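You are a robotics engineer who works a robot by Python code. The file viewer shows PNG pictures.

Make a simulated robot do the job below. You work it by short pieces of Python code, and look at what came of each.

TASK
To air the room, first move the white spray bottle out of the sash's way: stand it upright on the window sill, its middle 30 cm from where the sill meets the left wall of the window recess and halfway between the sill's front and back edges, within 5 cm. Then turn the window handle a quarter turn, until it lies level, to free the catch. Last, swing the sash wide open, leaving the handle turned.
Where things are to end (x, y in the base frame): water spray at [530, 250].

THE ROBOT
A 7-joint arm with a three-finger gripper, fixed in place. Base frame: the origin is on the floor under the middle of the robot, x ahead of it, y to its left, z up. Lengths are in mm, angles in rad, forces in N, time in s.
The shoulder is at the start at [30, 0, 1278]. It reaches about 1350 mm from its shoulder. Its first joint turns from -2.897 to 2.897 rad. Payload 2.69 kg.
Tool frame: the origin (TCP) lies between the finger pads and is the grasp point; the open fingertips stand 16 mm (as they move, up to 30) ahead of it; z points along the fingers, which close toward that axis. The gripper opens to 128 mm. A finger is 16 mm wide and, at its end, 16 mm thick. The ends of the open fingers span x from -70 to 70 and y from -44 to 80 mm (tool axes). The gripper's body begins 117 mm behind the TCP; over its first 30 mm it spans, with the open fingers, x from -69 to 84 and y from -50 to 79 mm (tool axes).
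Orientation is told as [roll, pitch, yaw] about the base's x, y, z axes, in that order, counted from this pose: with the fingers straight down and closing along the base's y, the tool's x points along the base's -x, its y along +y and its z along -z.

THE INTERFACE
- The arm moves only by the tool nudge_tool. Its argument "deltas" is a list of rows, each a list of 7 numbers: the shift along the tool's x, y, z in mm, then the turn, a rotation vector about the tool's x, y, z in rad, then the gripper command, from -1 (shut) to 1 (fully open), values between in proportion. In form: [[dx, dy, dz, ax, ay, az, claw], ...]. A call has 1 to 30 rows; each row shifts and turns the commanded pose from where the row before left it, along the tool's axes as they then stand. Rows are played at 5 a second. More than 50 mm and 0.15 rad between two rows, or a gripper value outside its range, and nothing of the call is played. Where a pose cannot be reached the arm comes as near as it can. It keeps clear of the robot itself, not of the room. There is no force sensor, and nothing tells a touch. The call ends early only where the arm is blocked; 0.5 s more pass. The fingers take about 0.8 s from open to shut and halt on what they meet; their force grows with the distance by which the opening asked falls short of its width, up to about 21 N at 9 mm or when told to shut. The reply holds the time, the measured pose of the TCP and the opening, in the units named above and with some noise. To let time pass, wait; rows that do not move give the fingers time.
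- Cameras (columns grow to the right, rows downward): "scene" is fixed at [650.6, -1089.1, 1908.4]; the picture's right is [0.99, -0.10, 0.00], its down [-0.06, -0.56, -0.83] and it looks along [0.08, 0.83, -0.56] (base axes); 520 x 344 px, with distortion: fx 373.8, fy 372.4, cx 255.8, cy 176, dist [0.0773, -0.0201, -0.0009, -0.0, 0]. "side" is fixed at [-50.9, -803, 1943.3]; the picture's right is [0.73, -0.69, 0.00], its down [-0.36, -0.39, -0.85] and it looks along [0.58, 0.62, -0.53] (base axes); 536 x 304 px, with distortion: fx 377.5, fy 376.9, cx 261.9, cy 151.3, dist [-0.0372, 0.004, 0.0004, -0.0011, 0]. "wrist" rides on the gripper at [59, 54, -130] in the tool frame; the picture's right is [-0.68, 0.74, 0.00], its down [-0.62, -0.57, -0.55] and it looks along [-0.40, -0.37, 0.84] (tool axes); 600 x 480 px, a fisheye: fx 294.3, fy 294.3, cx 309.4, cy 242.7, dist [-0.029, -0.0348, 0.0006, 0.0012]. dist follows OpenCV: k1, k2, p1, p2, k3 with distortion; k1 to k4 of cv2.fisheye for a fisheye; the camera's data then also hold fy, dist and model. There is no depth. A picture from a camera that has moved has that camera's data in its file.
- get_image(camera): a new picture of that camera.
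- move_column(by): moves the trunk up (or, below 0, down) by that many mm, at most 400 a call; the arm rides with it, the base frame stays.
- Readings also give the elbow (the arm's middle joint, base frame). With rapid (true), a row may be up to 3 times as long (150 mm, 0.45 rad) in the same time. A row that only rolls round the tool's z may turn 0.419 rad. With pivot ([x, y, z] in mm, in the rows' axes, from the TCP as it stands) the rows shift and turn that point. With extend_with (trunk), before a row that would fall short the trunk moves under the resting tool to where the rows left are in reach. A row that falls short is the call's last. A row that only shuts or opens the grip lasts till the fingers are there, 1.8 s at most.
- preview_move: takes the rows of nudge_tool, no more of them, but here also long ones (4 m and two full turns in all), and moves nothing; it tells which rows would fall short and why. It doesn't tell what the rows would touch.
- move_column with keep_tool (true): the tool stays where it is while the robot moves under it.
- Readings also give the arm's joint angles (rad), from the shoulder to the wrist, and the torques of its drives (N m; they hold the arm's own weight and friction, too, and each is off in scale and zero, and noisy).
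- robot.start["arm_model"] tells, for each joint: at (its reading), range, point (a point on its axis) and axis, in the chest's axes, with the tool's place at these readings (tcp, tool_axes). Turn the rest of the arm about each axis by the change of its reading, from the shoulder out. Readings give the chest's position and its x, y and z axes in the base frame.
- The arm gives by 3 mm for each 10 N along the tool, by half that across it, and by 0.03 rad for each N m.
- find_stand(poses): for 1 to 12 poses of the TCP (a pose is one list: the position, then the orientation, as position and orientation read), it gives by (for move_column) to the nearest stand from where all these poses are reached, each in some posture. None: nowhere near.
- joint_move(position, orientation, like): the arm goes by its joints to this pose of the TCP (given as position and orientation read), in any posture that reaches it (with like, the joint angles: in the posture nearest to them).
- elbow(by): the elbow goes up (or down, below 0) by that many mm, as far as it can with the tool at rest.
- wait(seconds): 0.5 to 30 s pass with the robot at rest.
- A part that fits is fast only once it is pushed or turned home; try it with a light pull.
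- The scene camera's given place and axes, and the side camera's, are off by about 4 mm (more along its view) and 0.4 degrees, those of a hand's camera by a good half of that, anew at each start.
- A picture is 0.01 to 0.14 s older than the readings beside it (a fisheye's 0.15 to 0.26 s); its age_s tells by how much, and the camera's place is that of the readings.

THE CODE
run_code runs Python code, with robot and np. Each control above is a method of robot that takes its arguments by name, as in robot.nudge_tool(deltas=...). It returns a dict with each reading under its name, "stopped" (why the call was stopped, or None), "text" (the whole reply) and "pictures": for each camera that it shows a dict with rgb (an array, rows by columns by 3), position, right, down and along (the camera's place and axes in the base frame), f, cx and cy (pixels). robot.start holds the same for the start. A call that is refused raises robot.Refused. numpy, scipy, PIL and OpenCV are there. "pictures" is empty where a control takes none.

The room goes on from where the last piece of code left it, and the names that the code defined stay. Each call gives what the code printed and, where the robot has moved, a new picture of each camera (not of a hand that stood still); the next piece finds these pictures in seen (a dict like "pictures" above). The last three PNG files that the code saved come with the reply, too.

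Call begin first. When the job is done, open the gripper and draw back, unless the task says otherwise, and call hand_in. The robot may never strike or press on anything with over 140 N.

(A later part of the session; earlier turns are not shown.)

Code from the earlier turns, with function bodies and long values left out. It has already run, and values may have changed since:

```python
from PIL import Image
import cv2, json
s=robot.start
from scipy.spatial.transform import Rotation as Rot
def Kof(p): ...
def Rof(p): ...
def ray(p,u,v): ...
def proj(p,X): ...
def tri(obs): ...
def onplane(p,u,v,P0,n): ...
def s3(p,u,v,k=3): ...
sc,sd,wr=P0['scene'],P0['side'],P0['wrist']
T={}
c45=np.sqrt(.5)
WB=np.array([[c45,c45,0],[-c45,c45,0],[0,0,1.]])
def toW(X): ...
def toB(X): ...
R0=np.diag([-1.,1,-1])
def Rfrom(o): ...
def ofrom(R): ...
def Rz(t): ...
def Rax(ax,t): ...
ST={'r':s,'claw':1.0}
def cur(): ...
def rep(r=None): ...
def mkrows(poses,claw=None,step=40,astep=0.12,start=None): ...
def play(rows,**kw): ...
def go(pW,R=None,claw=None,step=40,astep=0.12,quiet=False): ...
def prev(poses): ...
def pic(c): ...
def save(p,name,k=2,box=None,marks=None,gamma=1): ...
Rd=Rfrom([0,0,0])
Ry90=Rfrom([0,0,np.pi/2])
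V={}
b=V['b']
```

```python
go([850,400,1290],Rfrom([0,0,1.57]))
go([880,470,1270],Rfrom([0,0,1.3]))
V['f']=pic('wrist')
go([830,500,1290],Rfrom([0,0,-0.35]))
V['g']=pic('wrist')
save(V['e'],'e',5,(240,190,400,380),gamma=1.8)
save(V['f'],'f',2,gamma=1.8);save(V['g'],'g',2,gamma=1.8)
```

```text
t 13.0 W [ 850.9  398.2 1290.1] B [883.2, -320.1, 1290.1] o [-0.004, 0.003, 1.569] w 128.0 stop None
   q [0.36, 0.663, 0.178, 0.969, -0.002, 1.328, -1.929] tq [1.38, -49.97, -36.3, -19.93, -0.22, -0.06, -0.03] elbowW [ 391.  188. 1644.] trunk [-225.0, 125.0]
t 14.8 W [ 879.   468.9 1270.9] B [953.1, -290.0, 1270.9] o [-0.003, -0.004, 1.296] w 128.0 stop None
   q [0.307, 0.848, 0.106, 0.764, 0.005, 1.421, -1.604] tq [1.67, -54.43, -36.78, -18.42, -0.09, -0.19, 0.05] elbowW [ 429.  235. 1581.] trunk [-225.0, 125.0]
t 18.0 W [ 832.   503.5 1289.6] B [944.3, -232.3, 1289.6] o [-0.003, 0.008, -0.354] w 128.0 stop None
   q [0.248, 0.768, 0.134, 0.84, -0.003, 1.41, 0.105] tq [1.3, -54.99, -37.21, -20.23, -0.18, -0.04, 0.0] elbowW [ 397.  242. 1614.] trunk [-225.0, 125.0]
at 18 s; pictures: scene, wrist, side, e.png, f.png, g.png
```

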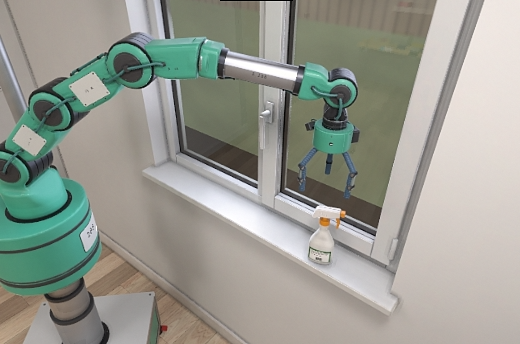

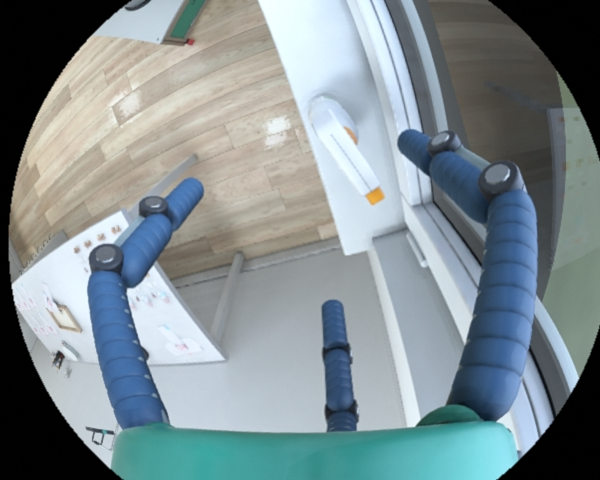

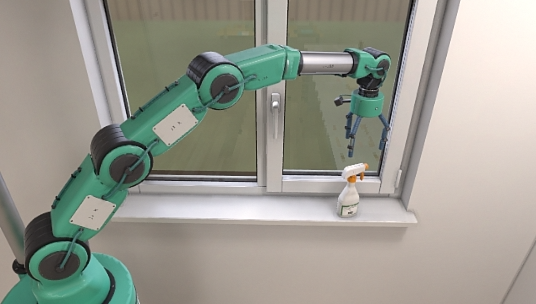

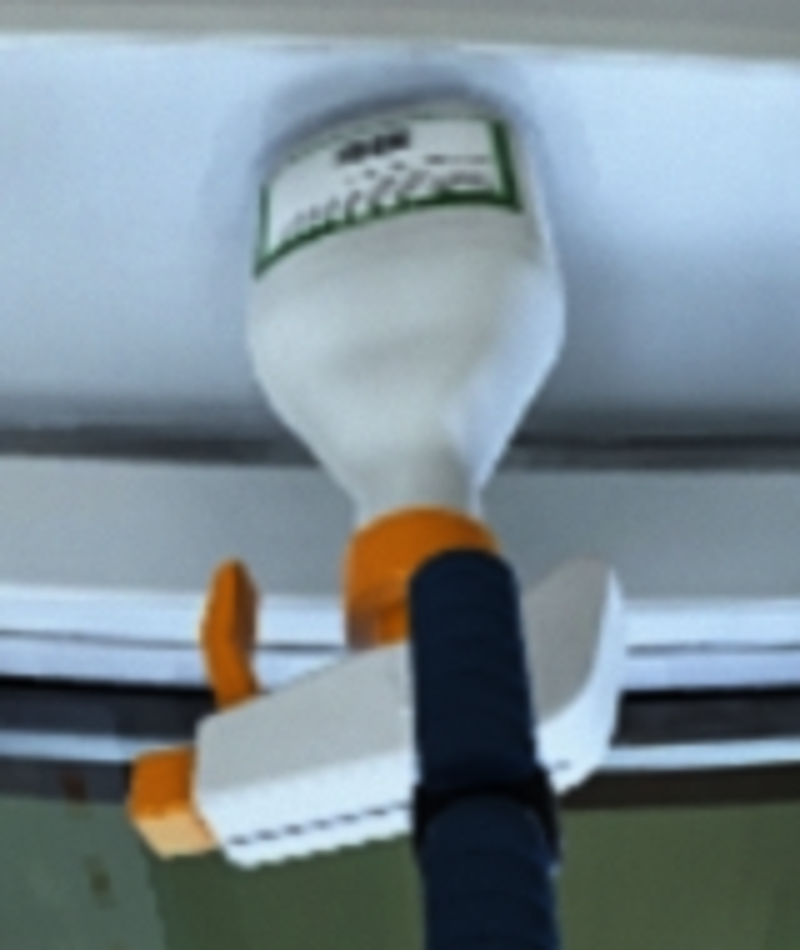

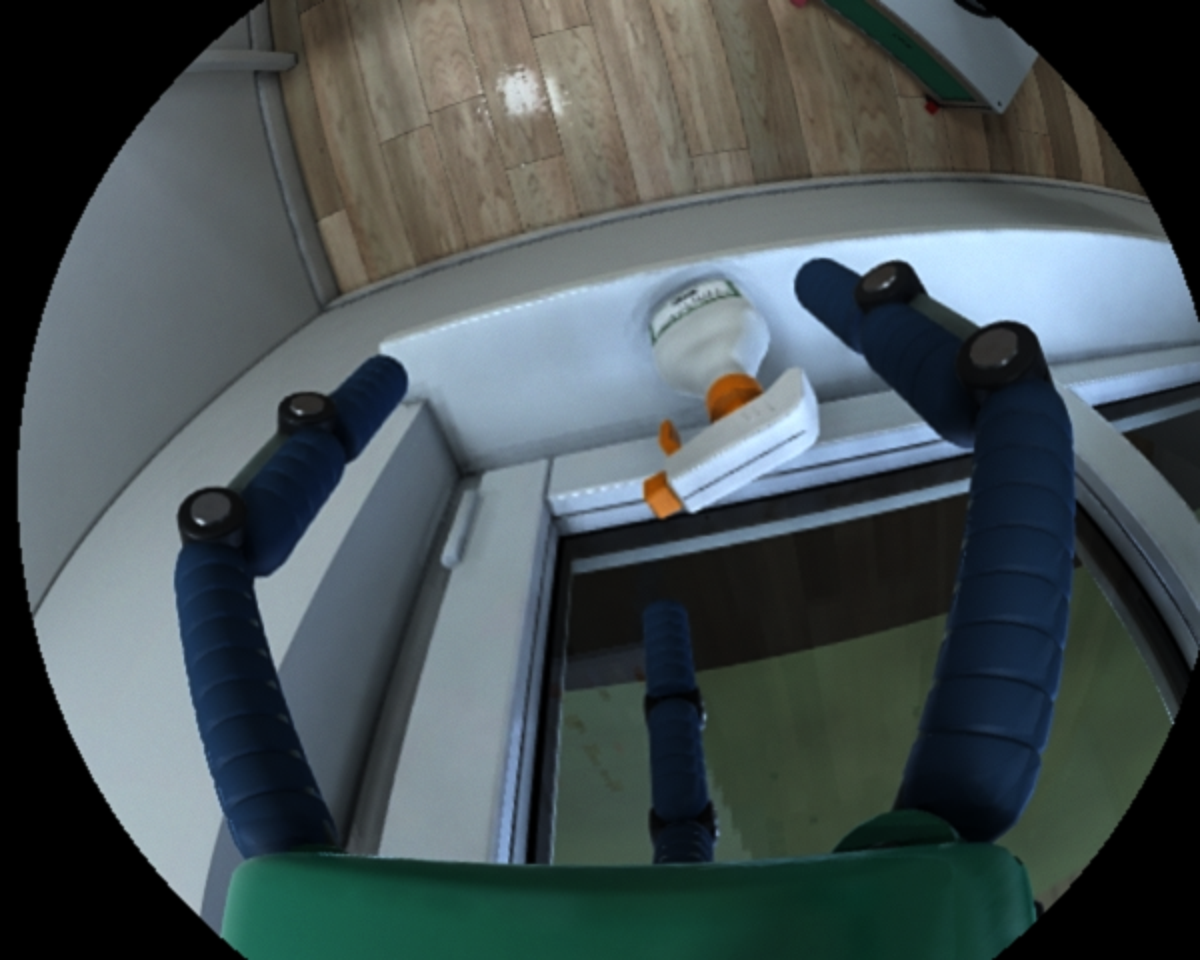

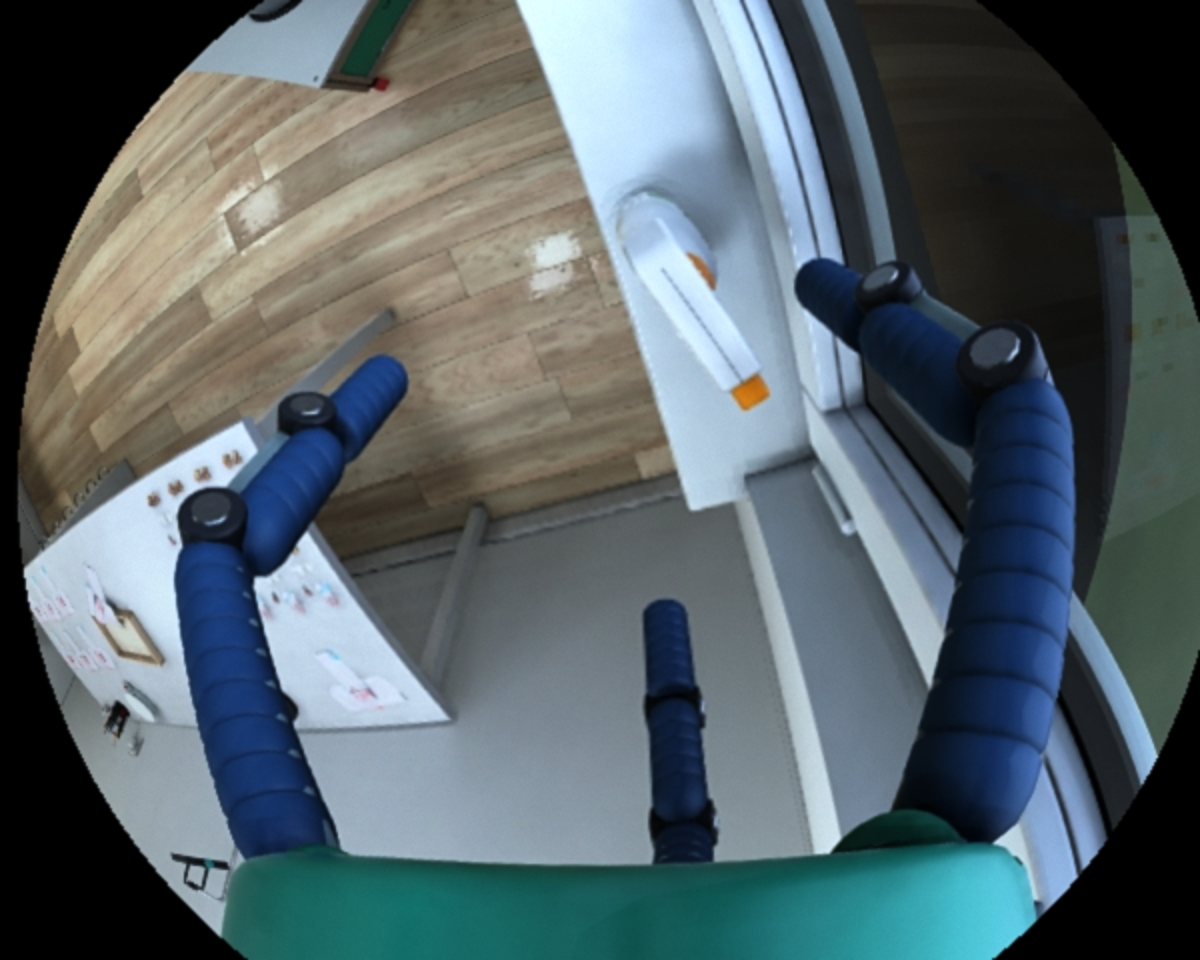

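```python
save(V['f'],'f',8,(310,170,420,270),gamma=1.8);save(V['g'],'g',8,(295,90,395,215),gamma=1.8);save(V['e'],'e',8,(255,280,375,375),gamma=1.8)
```

```text
at 18 s; pictures: f.png, g.png, e.png
```

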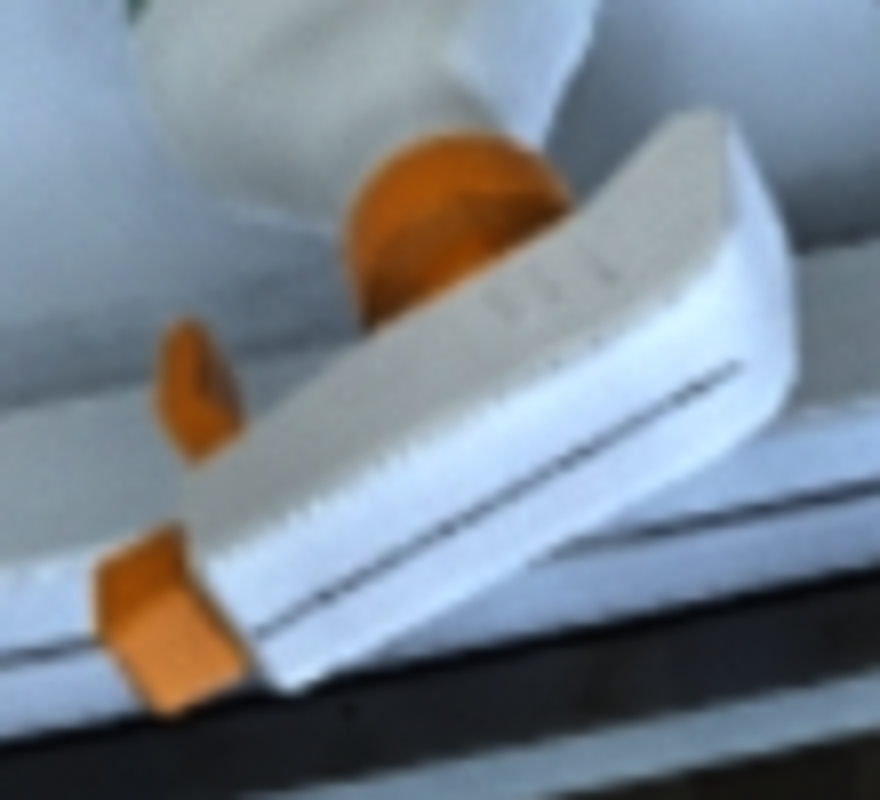

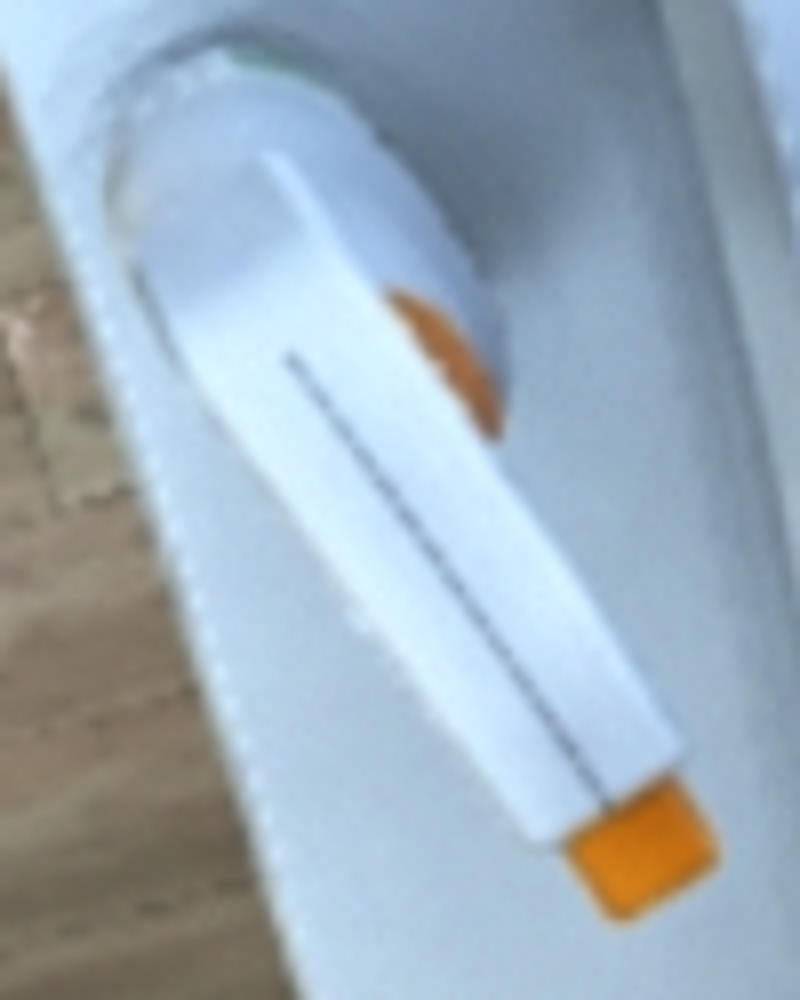

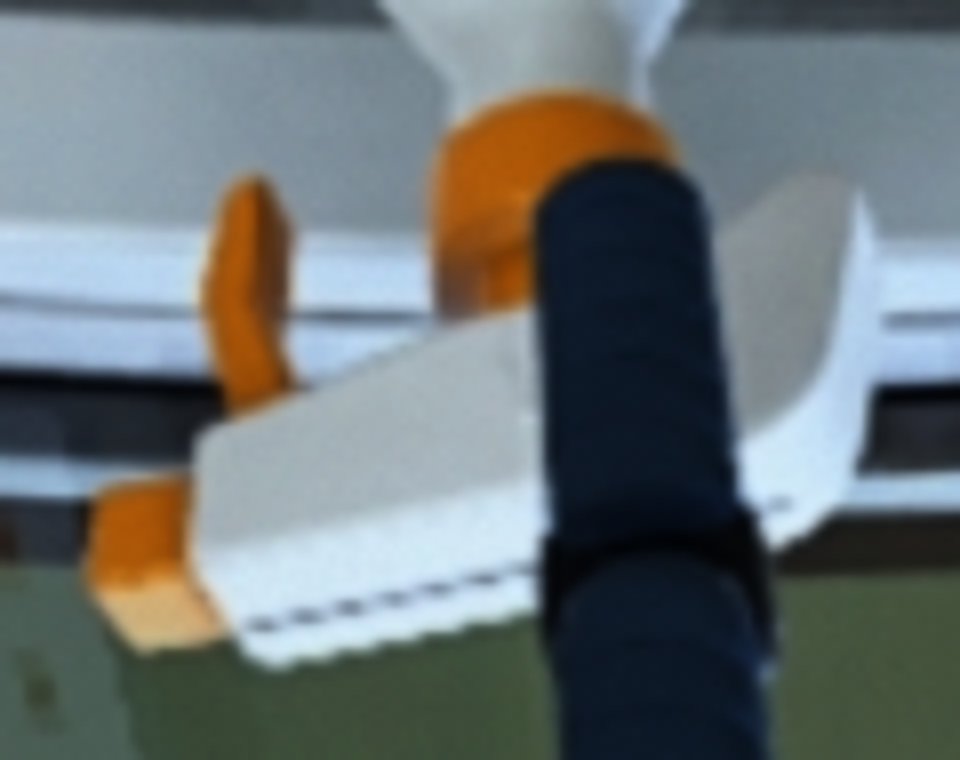

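```python
def cr(p,u,v,k,x0,y0): return (p,(u+.5)/k-.5+x0,(v+.5)/k-.5+y0)
F=lambda u,v:cr(V['f'],u,v,8,310,170);G=lambda u,v:cr(V['g'],u,v,8,295,90);E=lambda u,v:cr(V['e'],u,v,8,255,280)
H={}
for nm,o in {'seamBack':[F(742,364),G(288,354),E(792,501)],'seamFront':[F(252,638),G(611,808),E(238,630)],
 'frontRoom':[F(200,570),G(535,850),E(200,560)],'frontWin':[F(288,695),G(688,760),E(272,672)],
 'nozRoom':[F(100,630),G(618,925),E(90,582)],'nozWin':[F(165,716),G(722,860),E(142,654)],
 'trigTip':[F(183,320),E(250,176)],'tail':[F(718,112),E(848,178)]}.items():
    X,e=tri(o);H[nm]=toW(X);print(nm,H[nm],e)
d=H['seamFront']-H['seamBack'];print(np.degrees(np.arctan2(d[1],d[0])),np.linalg.norm(d))
u_=d/np.linalg.norm(d);nn=np.array([-u_[1],u_[0],0])
# side plane points
for nm,o in {'lowMid':F(480,270),'topMid':F(520,385),'lowMidE':E(500,315),'topMidE':E(520,482),'lowfront':E(200,435)}.items():
    X=toW(onplane(*o,toB(H['seamBack']-12*nn),toB(nn)));print(nm,X,(X-H['seamBack'])@u_)
for nm,o in {'neckL':E(430,220),'neckR':E(680,170),'neckLf':F(345,250),'neckRf':F(570,200)}.items():
    X=toW(onplane(*o,toB(H['seamBack']),toB(nn)));print(nm,X,(X-H['seamBack'])@u_)
for o in [G(215,420),G(400,670),G(500,455),G(600,615)]:
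    X=toW(onplane(*o,toB(H['seamBack']),[0,0,1]));print((X-H['seamBack'])@u_,(X-H['seamBack'])@nn)
```

```text
seamBack [ 808.203  526.029 1174.487] [1.1, 2.9, 2.0]
seamFront [ 868.3    547.106 1178.585] [0.2, 1.7, 1.5]
frontRoom [ 872.509  537.924 1175.611] [0.5, 1.5, 1.6]
frontWin [ 865.116  556.884 1177.87 ] [0.2, 1.9, 2.0]
nozRoom [ 885.463  545.127 1174.129] [0.2, 1.5, 1.3]
nozWin [ 880.246  558.761 1174.867] [0.2, 1.5, 1.5]
trigTip [ 869.896  541.441 1108.244] [0.2, 0.2]
tail [ 797.391  513.662 1133.865] [0.0, 0.0]
19.326977447024266 63.81760916760573
lowMid [ 832.469  521.849 1148.347] 19.791987217591355
topMid [ 833.168  522.094 1176.551] 22.342554000037985
lowMidE [ 838.304  523.896 1147.385] 25.901746709005106
topMidE [ 836.56   523.284 1172.603] 25.676613543116936
lowfront [ 872.482  535.883 1157.518] 62.69634603669164
neckL [ 845.911  539.254 1117.269] 36.20323835060019
neckR [ 814.744  528.323 1117.901] 3.28367959373423
neckLf [ 845.661  539.166 1101.259] 34.91071251013544
neckRf [ 815.74   528.672 1120.427] 4.499324119513335
4.338752824980933 -10.48217637050986
39.399421924391994 -10.901889095857793
25.17965430378216 12.01665181582045
46.84327207348574 10.972571935193733
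at 18 s; pictures: none, as the robot has not moved
```

```python
u_[2]=0;u_/=np.linalg.norm(u_);nn=np.array([-u_[1],u_[0],0])
yawB=np.arctan2(u_[1],u_[0])-np.pi/4
Rb=Rfrom([0,0,yawB])
Gp=H['seamBack']+24*u_-6.5*nn;print(Gp,yawB)
def cl(w): return w/64.-1
go([Gp[0],Gp[1],1250],Rb,claw=cl(36))
r=play([[0,0,0,0,0,0,cl(36)]]*3);rep()
V['h']=pic('wrist');V['hs']=pic('scene');V['hd']=pic('side')
p,R=cur()
mk=[toW(p+R@np.array([26*np.cos(t),26*np.sin(t),z])) for t in np.radians([90,210,330]) for z in (0,20)]
save(V['h'],'h',2,marks=mk)
save(V['hs'],'hs',7,(285,150,385,270),marks=mk);save(V['hd'],'hd',7,(315,110,415,230),marks=mk)
```

```text
[ 833.001  527.838 1174.487] -0.4480787724881869
t 20.2 W [ 832.9  526.4 1251.8] B [961.2, -216.7, 1251.8] o [0.006, -0.002, -0.443] w 35.6 stop None
   q [0.23, 0.801, 0.15, 0.831, 0.005, 1.358, 0.213] tq [1.4, -53.74, -36.93, -19.0, -0.23, -0.1, -0.08] elbowW [ 403.  257. 1593.] trunk [-225.0, 125.0]
t 20.9 W [ 833.   526.4 1251.7] B [961.2, -216.8, 1251.7] o [0.006, -0.002, -0.443] w 35.6 stop None
   q [0.23, 0.803, 0.15, 0.831, 0.005, 1.358, 0.213] tq [1.02, -53.87, -37.0, -19.22, -0.29, -0.13, -0.05] elbowW [ 403.  257. 1593.] trunk [-225.0, 125.0]
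at 21 s; pictures: scene, wrist, side, h.png, hs.png, hd.png
```

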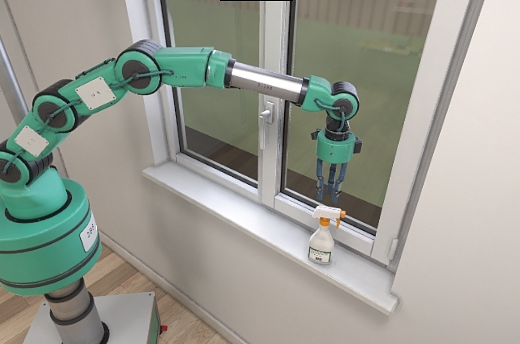

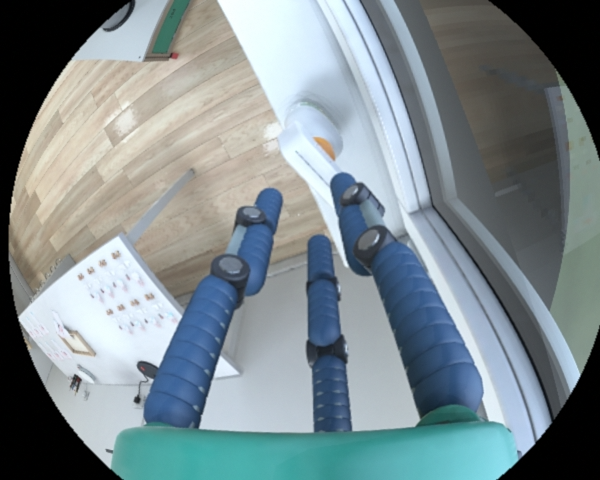

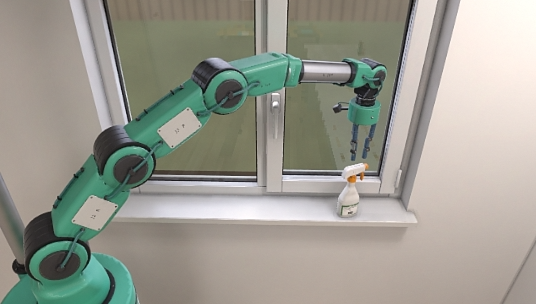

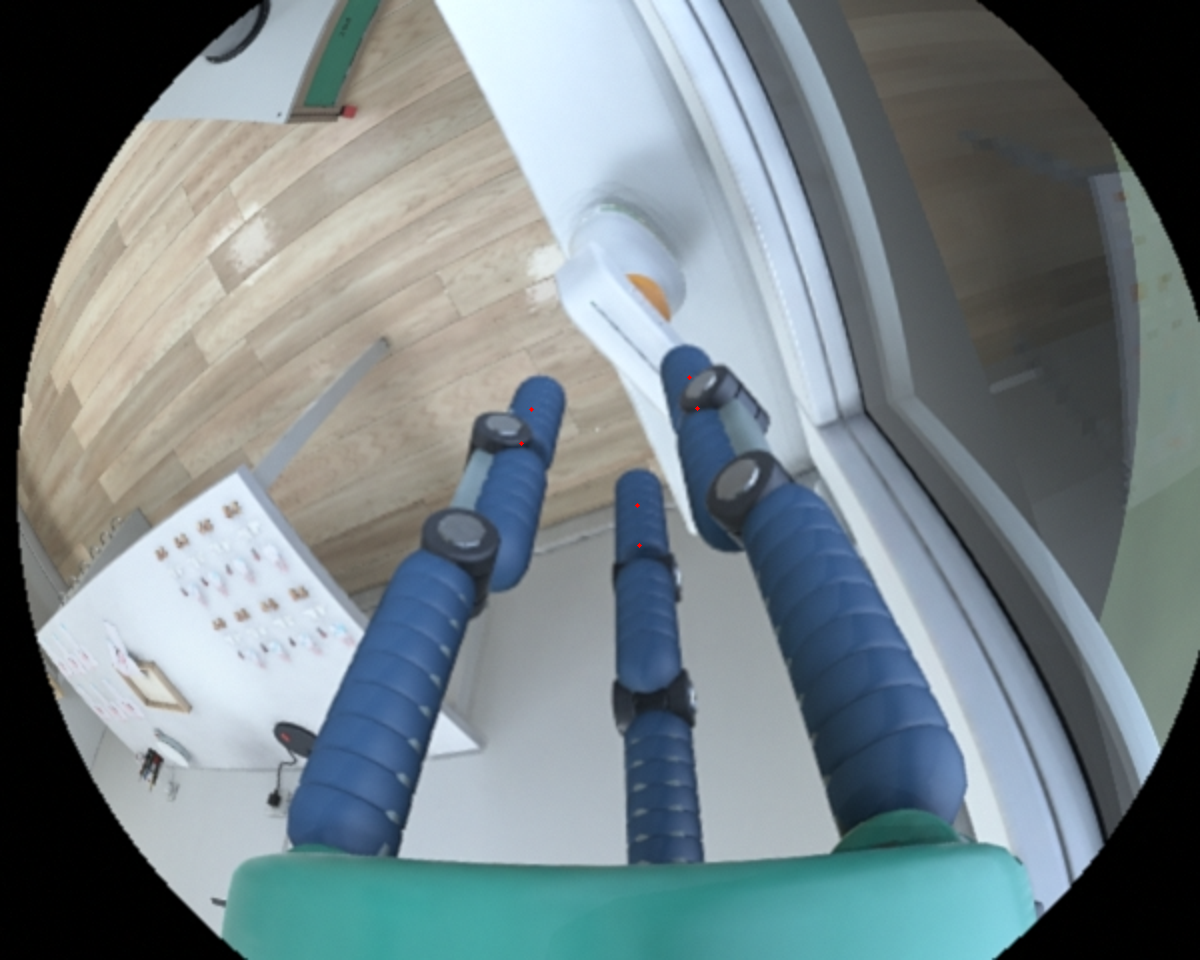

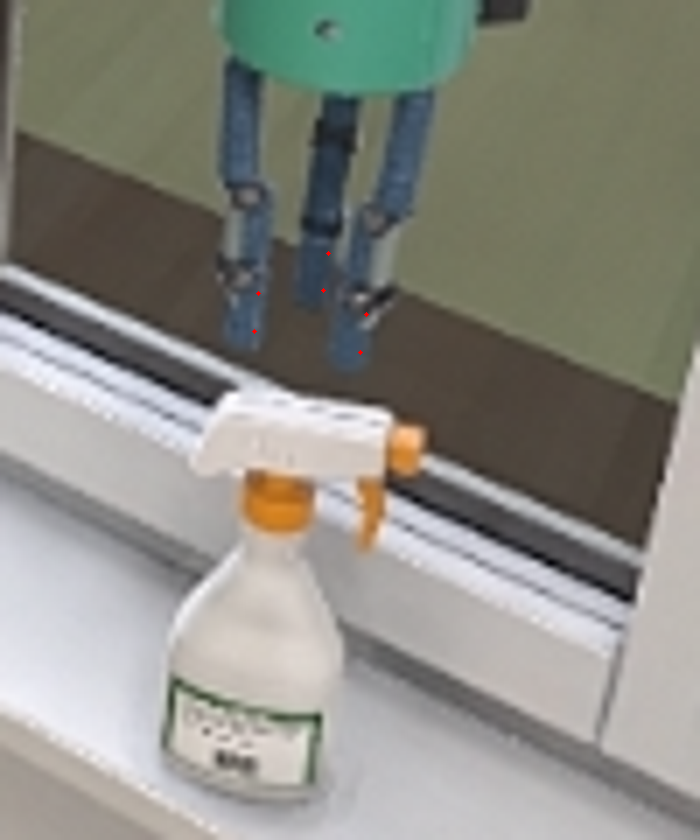

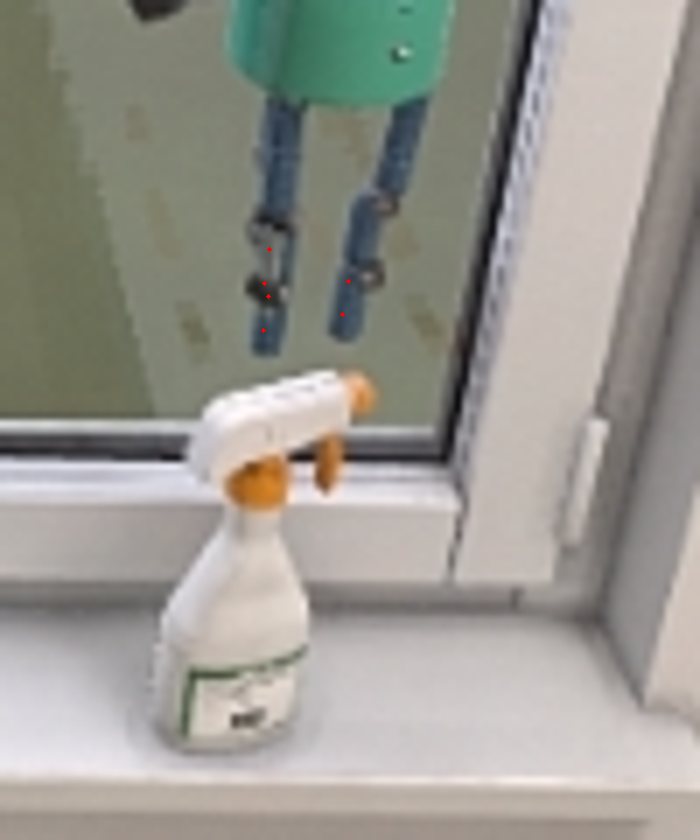

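```python
X,e=tri([F(742,364),G(288,354),E(792,501),s3(V['h'],591,301,2)]);print(toW(X),e)
play([[0,0,0,0,0,0,cl(85)]])
g0=Gp-3*nn
go([g0[0],g0[1],1173],Rb,step=20)
V['i']=pic('wrist');save(V['i'],'h',2)
save(pic('scene'),'hs',7,(285,160,385,280));save(pic('side'),'hd',7,(305,110,405,230))
```

```text
[ 807.987  526.369 1174.009] [1.0, 3.1, 1.8, 0.6]
t 23.2 W [ 833.7  525.  1171.8] B [960.8, -218.3, 1171.8] o [-0.005, -0.002, -0.442] w 84.8 stop None
   q [0.229, 0.819, 0.204, 0.874, -0.005, 1.244, 0.216] tq [1.5, -54.95, -37.12, -18.81, -0.17, -0.22, 0.07] elbowW [ 414.  261. 1573.] trunk [-225.0, 125.0]
at 23 s; pictures: scene, wrist, side, h.png, hs.png, hd.png
```

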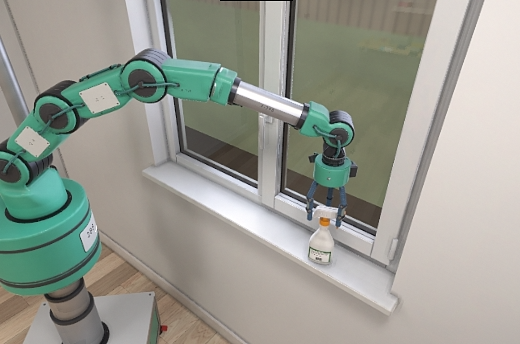

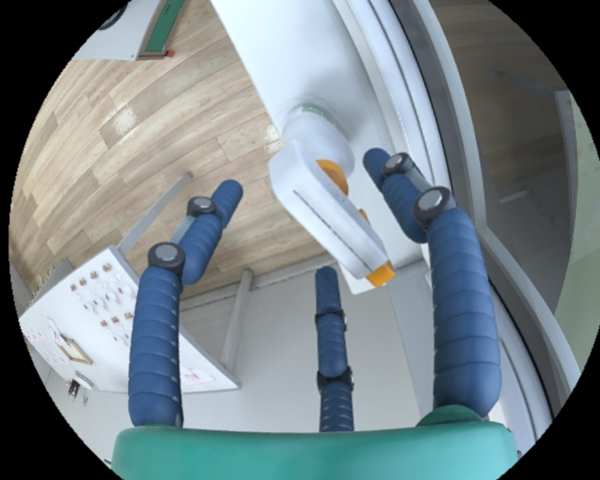

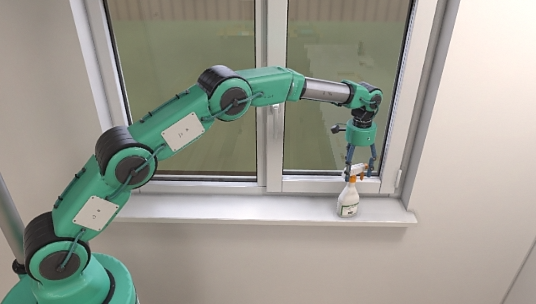

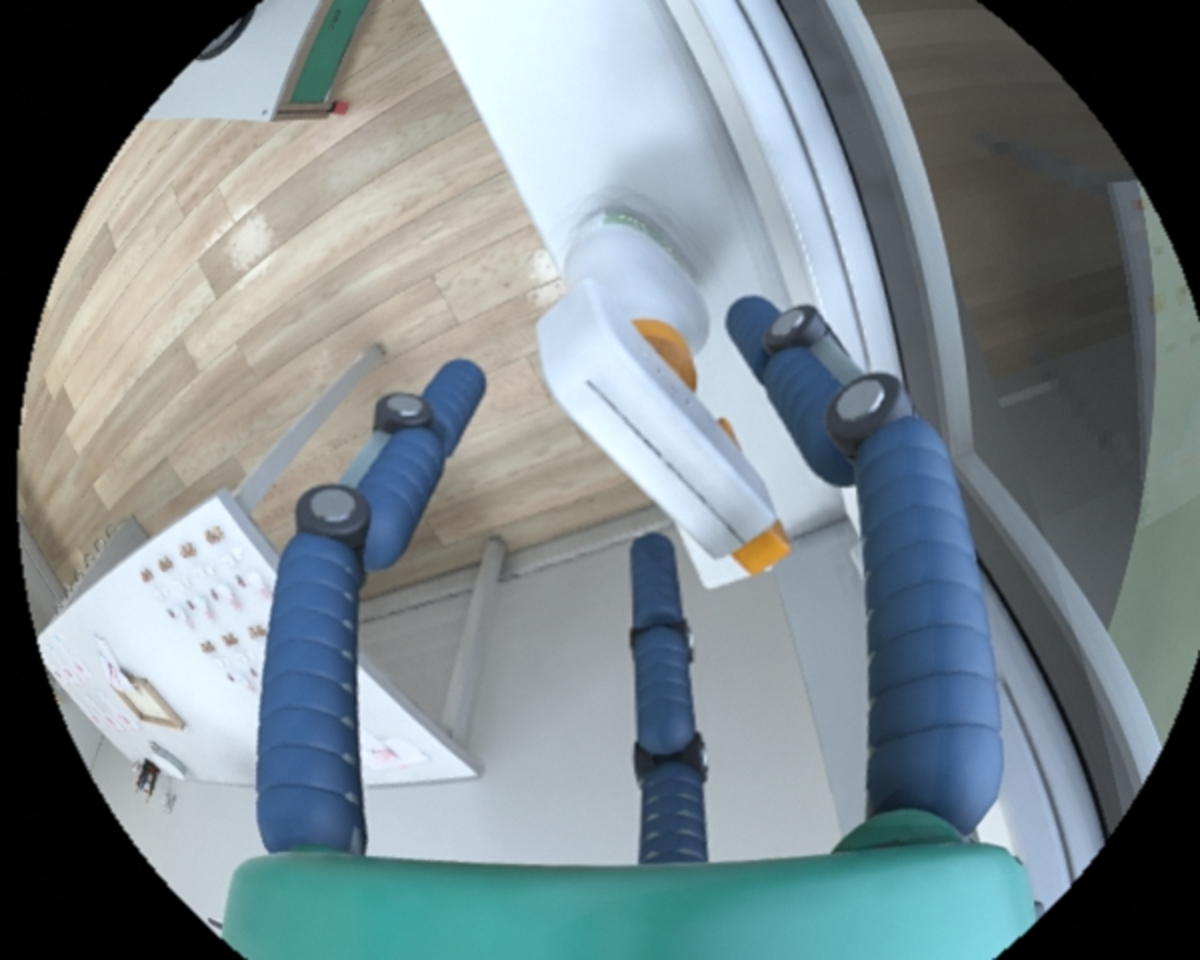

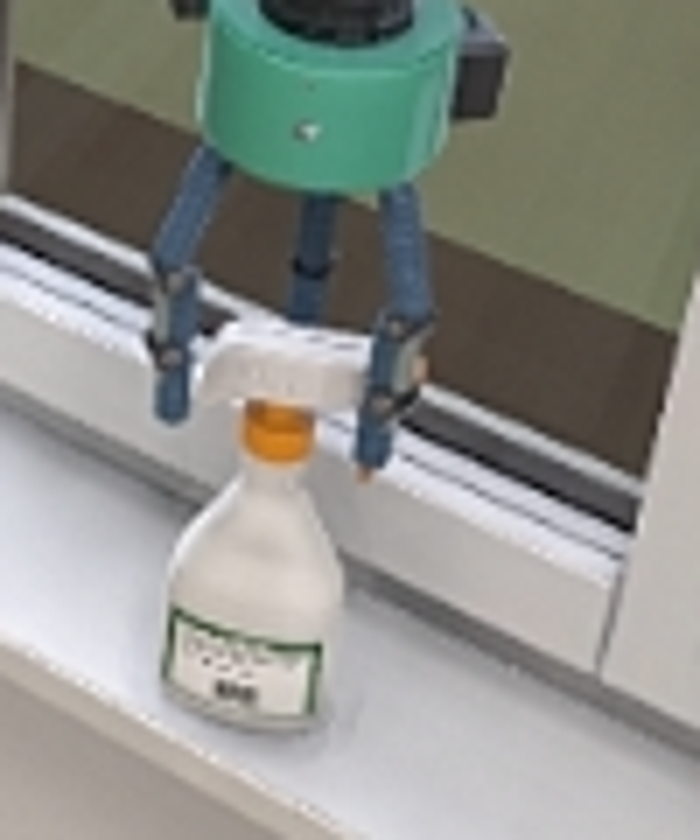

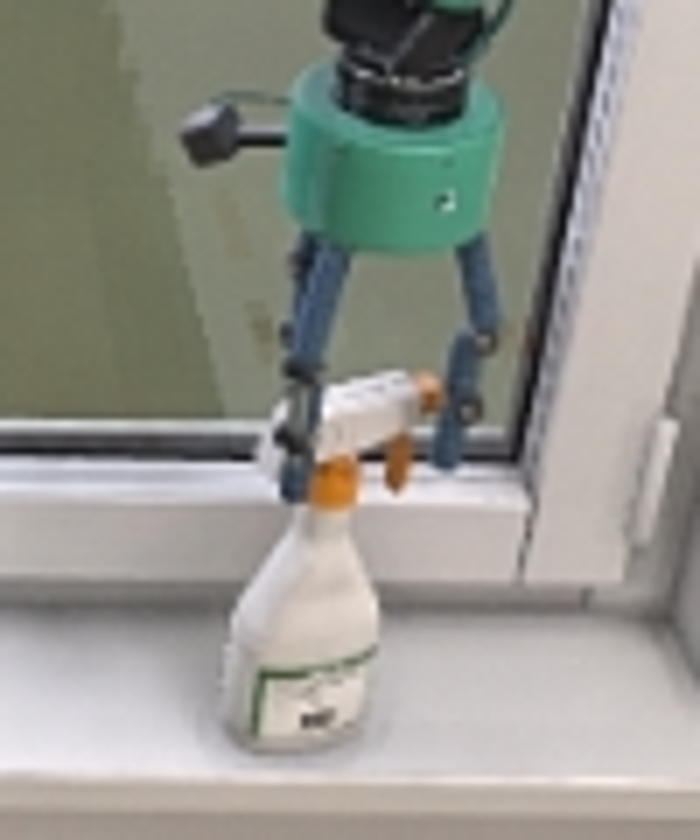

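```python
p,R=cur()
for o,z in [(s3(V['i'],588,381,2),1174.5),(s3(V['i'],744,543,2),1177.5)]:
    X=onplane(*o,[0,0,z],[0,0,1]);print(toW(X),R.T@(X-p))
X,e=tri([s3(V['i'],588,381,2),F(742,364),E(792,501),s3(V['h'],591,301,2)]);print(toW(X),R.T@(X-p),e)
X,e=tri([s3(V['i'],744,543,2),F(252,638),E(238,630),G(611,808)]);print(toW(X),R.T@(X-p),e)
```

```text
[ 807.758  528.082 1174.5  ] [23.44  11.614 -2.805]
[ 866.308  548.386 1177.5  ] [-38.533  11.006  -5.678]
[ 807.232  526.903 1173.092] [24.335 10.688 -1.394] [1.3, 0.5, 1.1, 0.6]
[ 868.197  547.969 1177.218] [-40.171   9.978  -5.388] [1.3, 0.1, 1.1, 2.4]
at 23 s; pictures: none, as the robot has not moved
```

```python
play([[0,4,0,0,0,0,cl(70)]]+[[0,0,0,0,0,0,cl(w)] for w in (60,52,46,42,38,34,30,25)]+[[0,0,0,0,0,0,-1]]*2);rep()
V['j']=pic('wrist');save(V['j'],'h',2)
pGrasp,RGrasp=cur()
play([[0,0,-10,0,0,0,-1]]*3);rep()
save(pic('scene'),'hs',7,(285,160,385,280));save(pic('side'),'hd',7,(305,110,405,230))
```

```text
t 26.0 W [ 833.3  529.5 1171.6] B [963.6, -214.8, 1171.6] o [-0.003, 0.0, -0.448] w 37.0 stop None
   q [0.225, 0.822, 0.202, 0.869, -0.003, 1.25, 0.222] tq [1.18, -54.21, -36.73, -18.07, -0.23, -0.08, -0.01] elbowW [ 413.  268. 1572.] trunk [-225.0, 125.0]
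t 27.1 W [ 831.1  529.1 1199.5] B [961.8, -213.6, 1199.5] o [-0.006, -0.001, -0.445] w 37.0 stop None
   q [0.225, 0.81, 0.185, 0.86, -0.005, 1.286, 0.223] tq [1.03, -60.14, -41.51, -22.04, -0.11, -0.04, -0.09] elbowW [ 407.  262. 1580.] trunk [-225.0, 125.0]
at 27 s; pictures: scene, wrist, side, h.png, hs.png, hd.png
```

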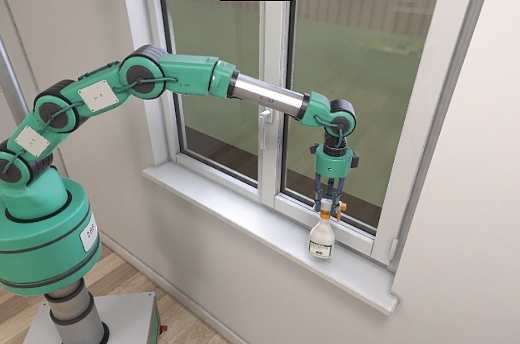

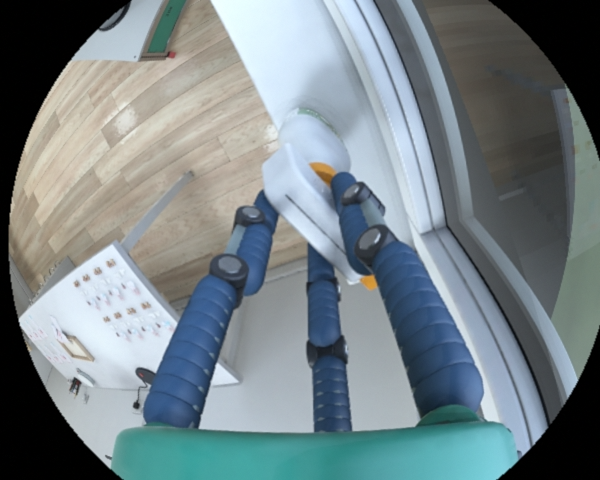

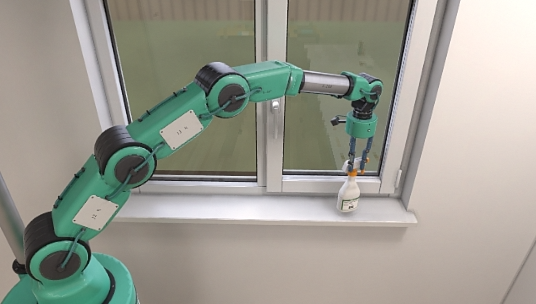

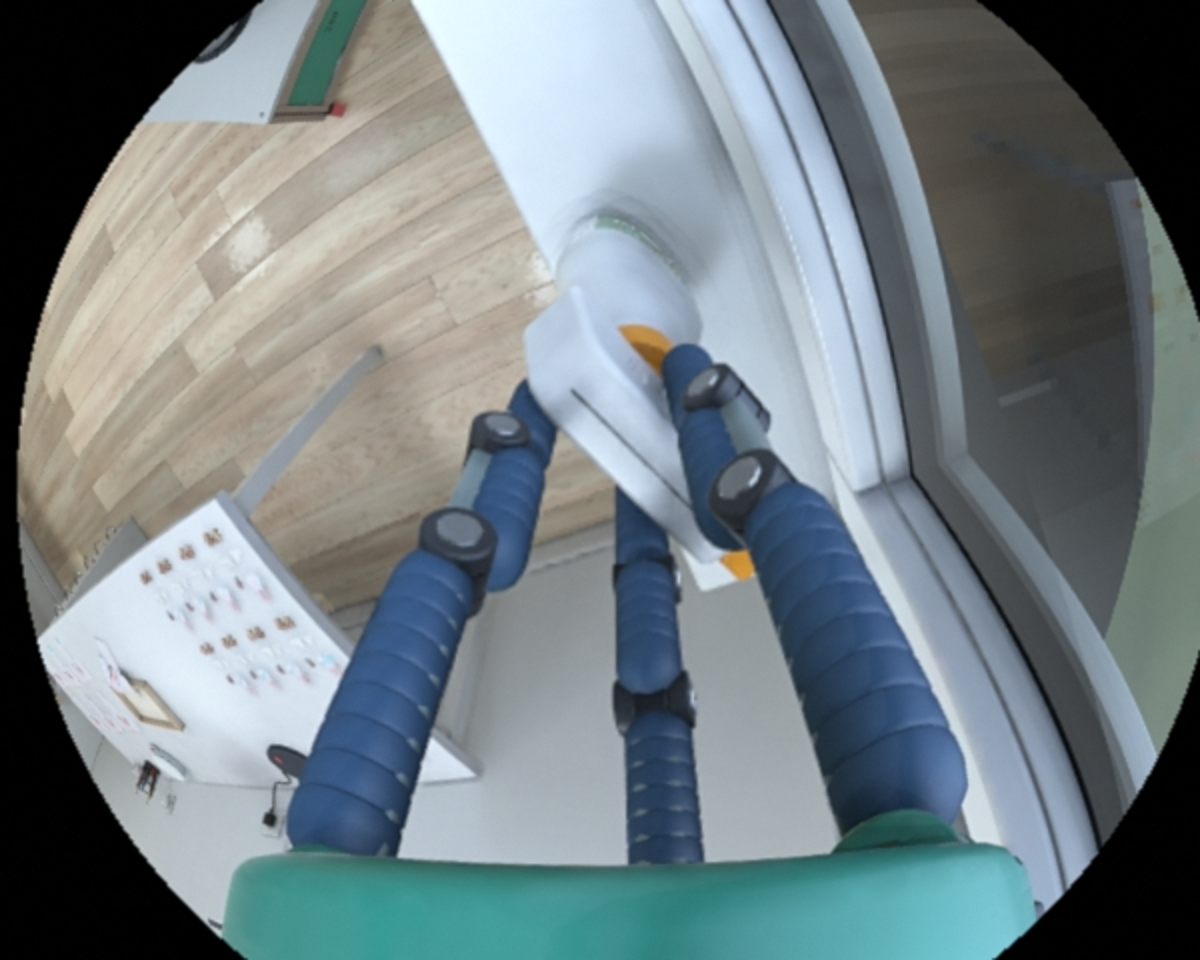

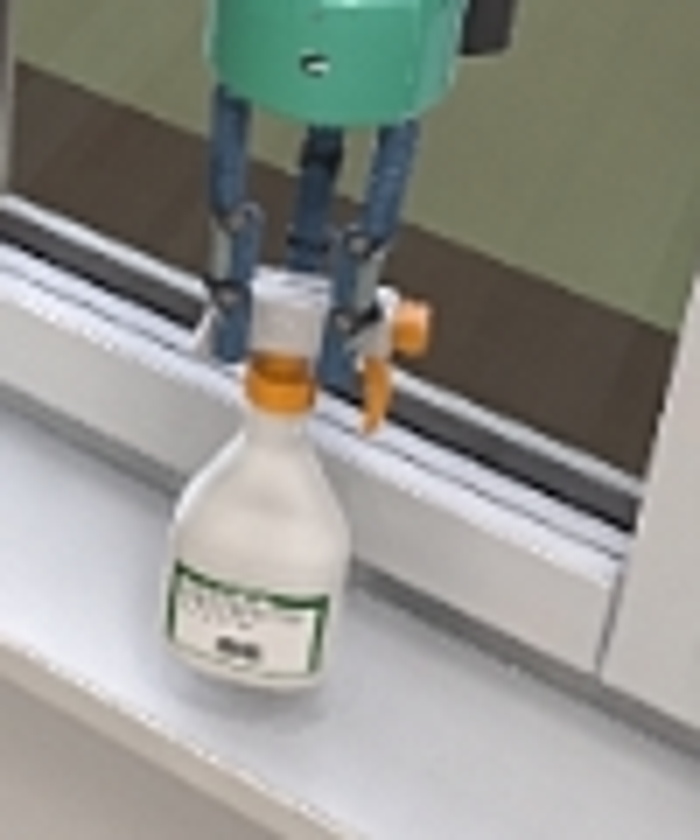

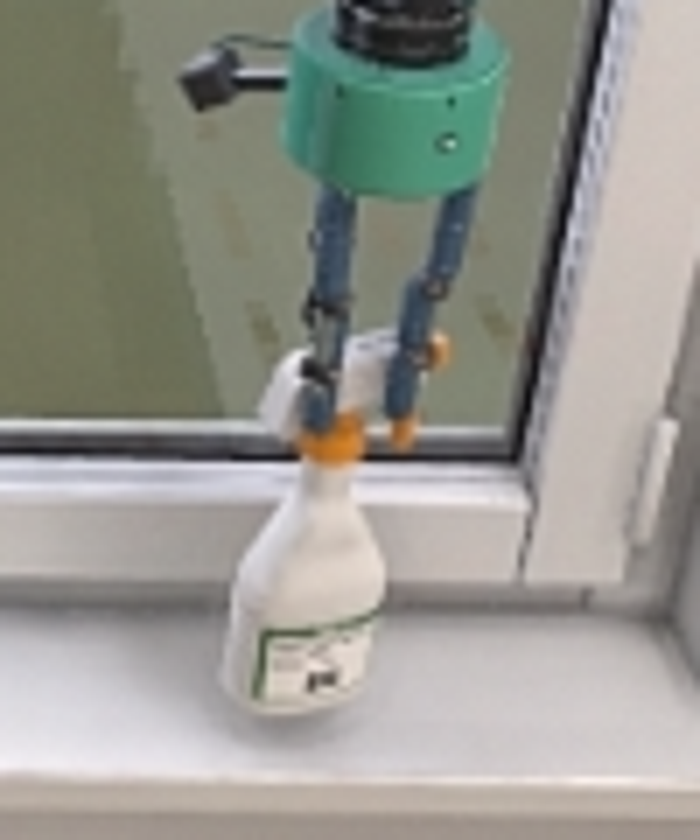

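```python
prev([([800,430,1205],RGrasp),([300,430,1205],RGrasp),([222,549,1205],RGrasp),([222,549,1171],RGrasp)])
go([800,430,1205],RGrasp,step=20)
go([300,430,1205],RGrasp,step=25)
go([222,549,1200],RGrasp,step=15)
V['k']=pic('wrist');save(V['k'],'h',2)
save(pic('scene'),'hs',6,(130,80,260,220));save(pic('side'),'hd',6,(100,100,260,240))
```

```text
every row is in reach
t 28.6 W [ 800.9  428.7 1207.4] B [869.5, -263.2, 1207.4] o [0.009, 0.001, -0.453] w 37.0 stop None
   q [0.305, 0.592, 0.284, 1.105, 0.007, 1.159, 0.147] tq [0.39, -52.67, -38.93, -20.56, -0.17, -0.19, 0.0] elbowW [ 374.  203. 1650.] trunk [-225.0, 125.0]
t 33.3 W [ 298.3  430.1 1201.5] B [515.1, 93.2, 1201.5] o [-0.011, -0.002, -0.446] w 37.0 stop None
   q [-0.194, -0.166, 0.52, 1.967, -0.012, 0.824, 0.649] tq [0.56, -22.7, -28.3, -17.53, -0.43, -0.08, 0.23] elbowW [  71.   99. 1797.] trunk [-225.0, 125.0]
t 35.7 W [ 222.5  548.5 1200.3] B [545.2, 230.5, 1200.3] o [-0.003, 0.003, -0.447] w 37.0 stop None
   q [-0.421, -0.037, 0.503, 1.826, 0.0, 0.853, 0.867] tq [0.66, -28.67, -30.7, -18.17, -0.26, -0.08, 0.03] elbowW [  76.  166. 1786.] trunk [-229.0, 121.0]
at 36 s; pictures: scene, wrist, side, h.png, hs.png, hd.png
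```

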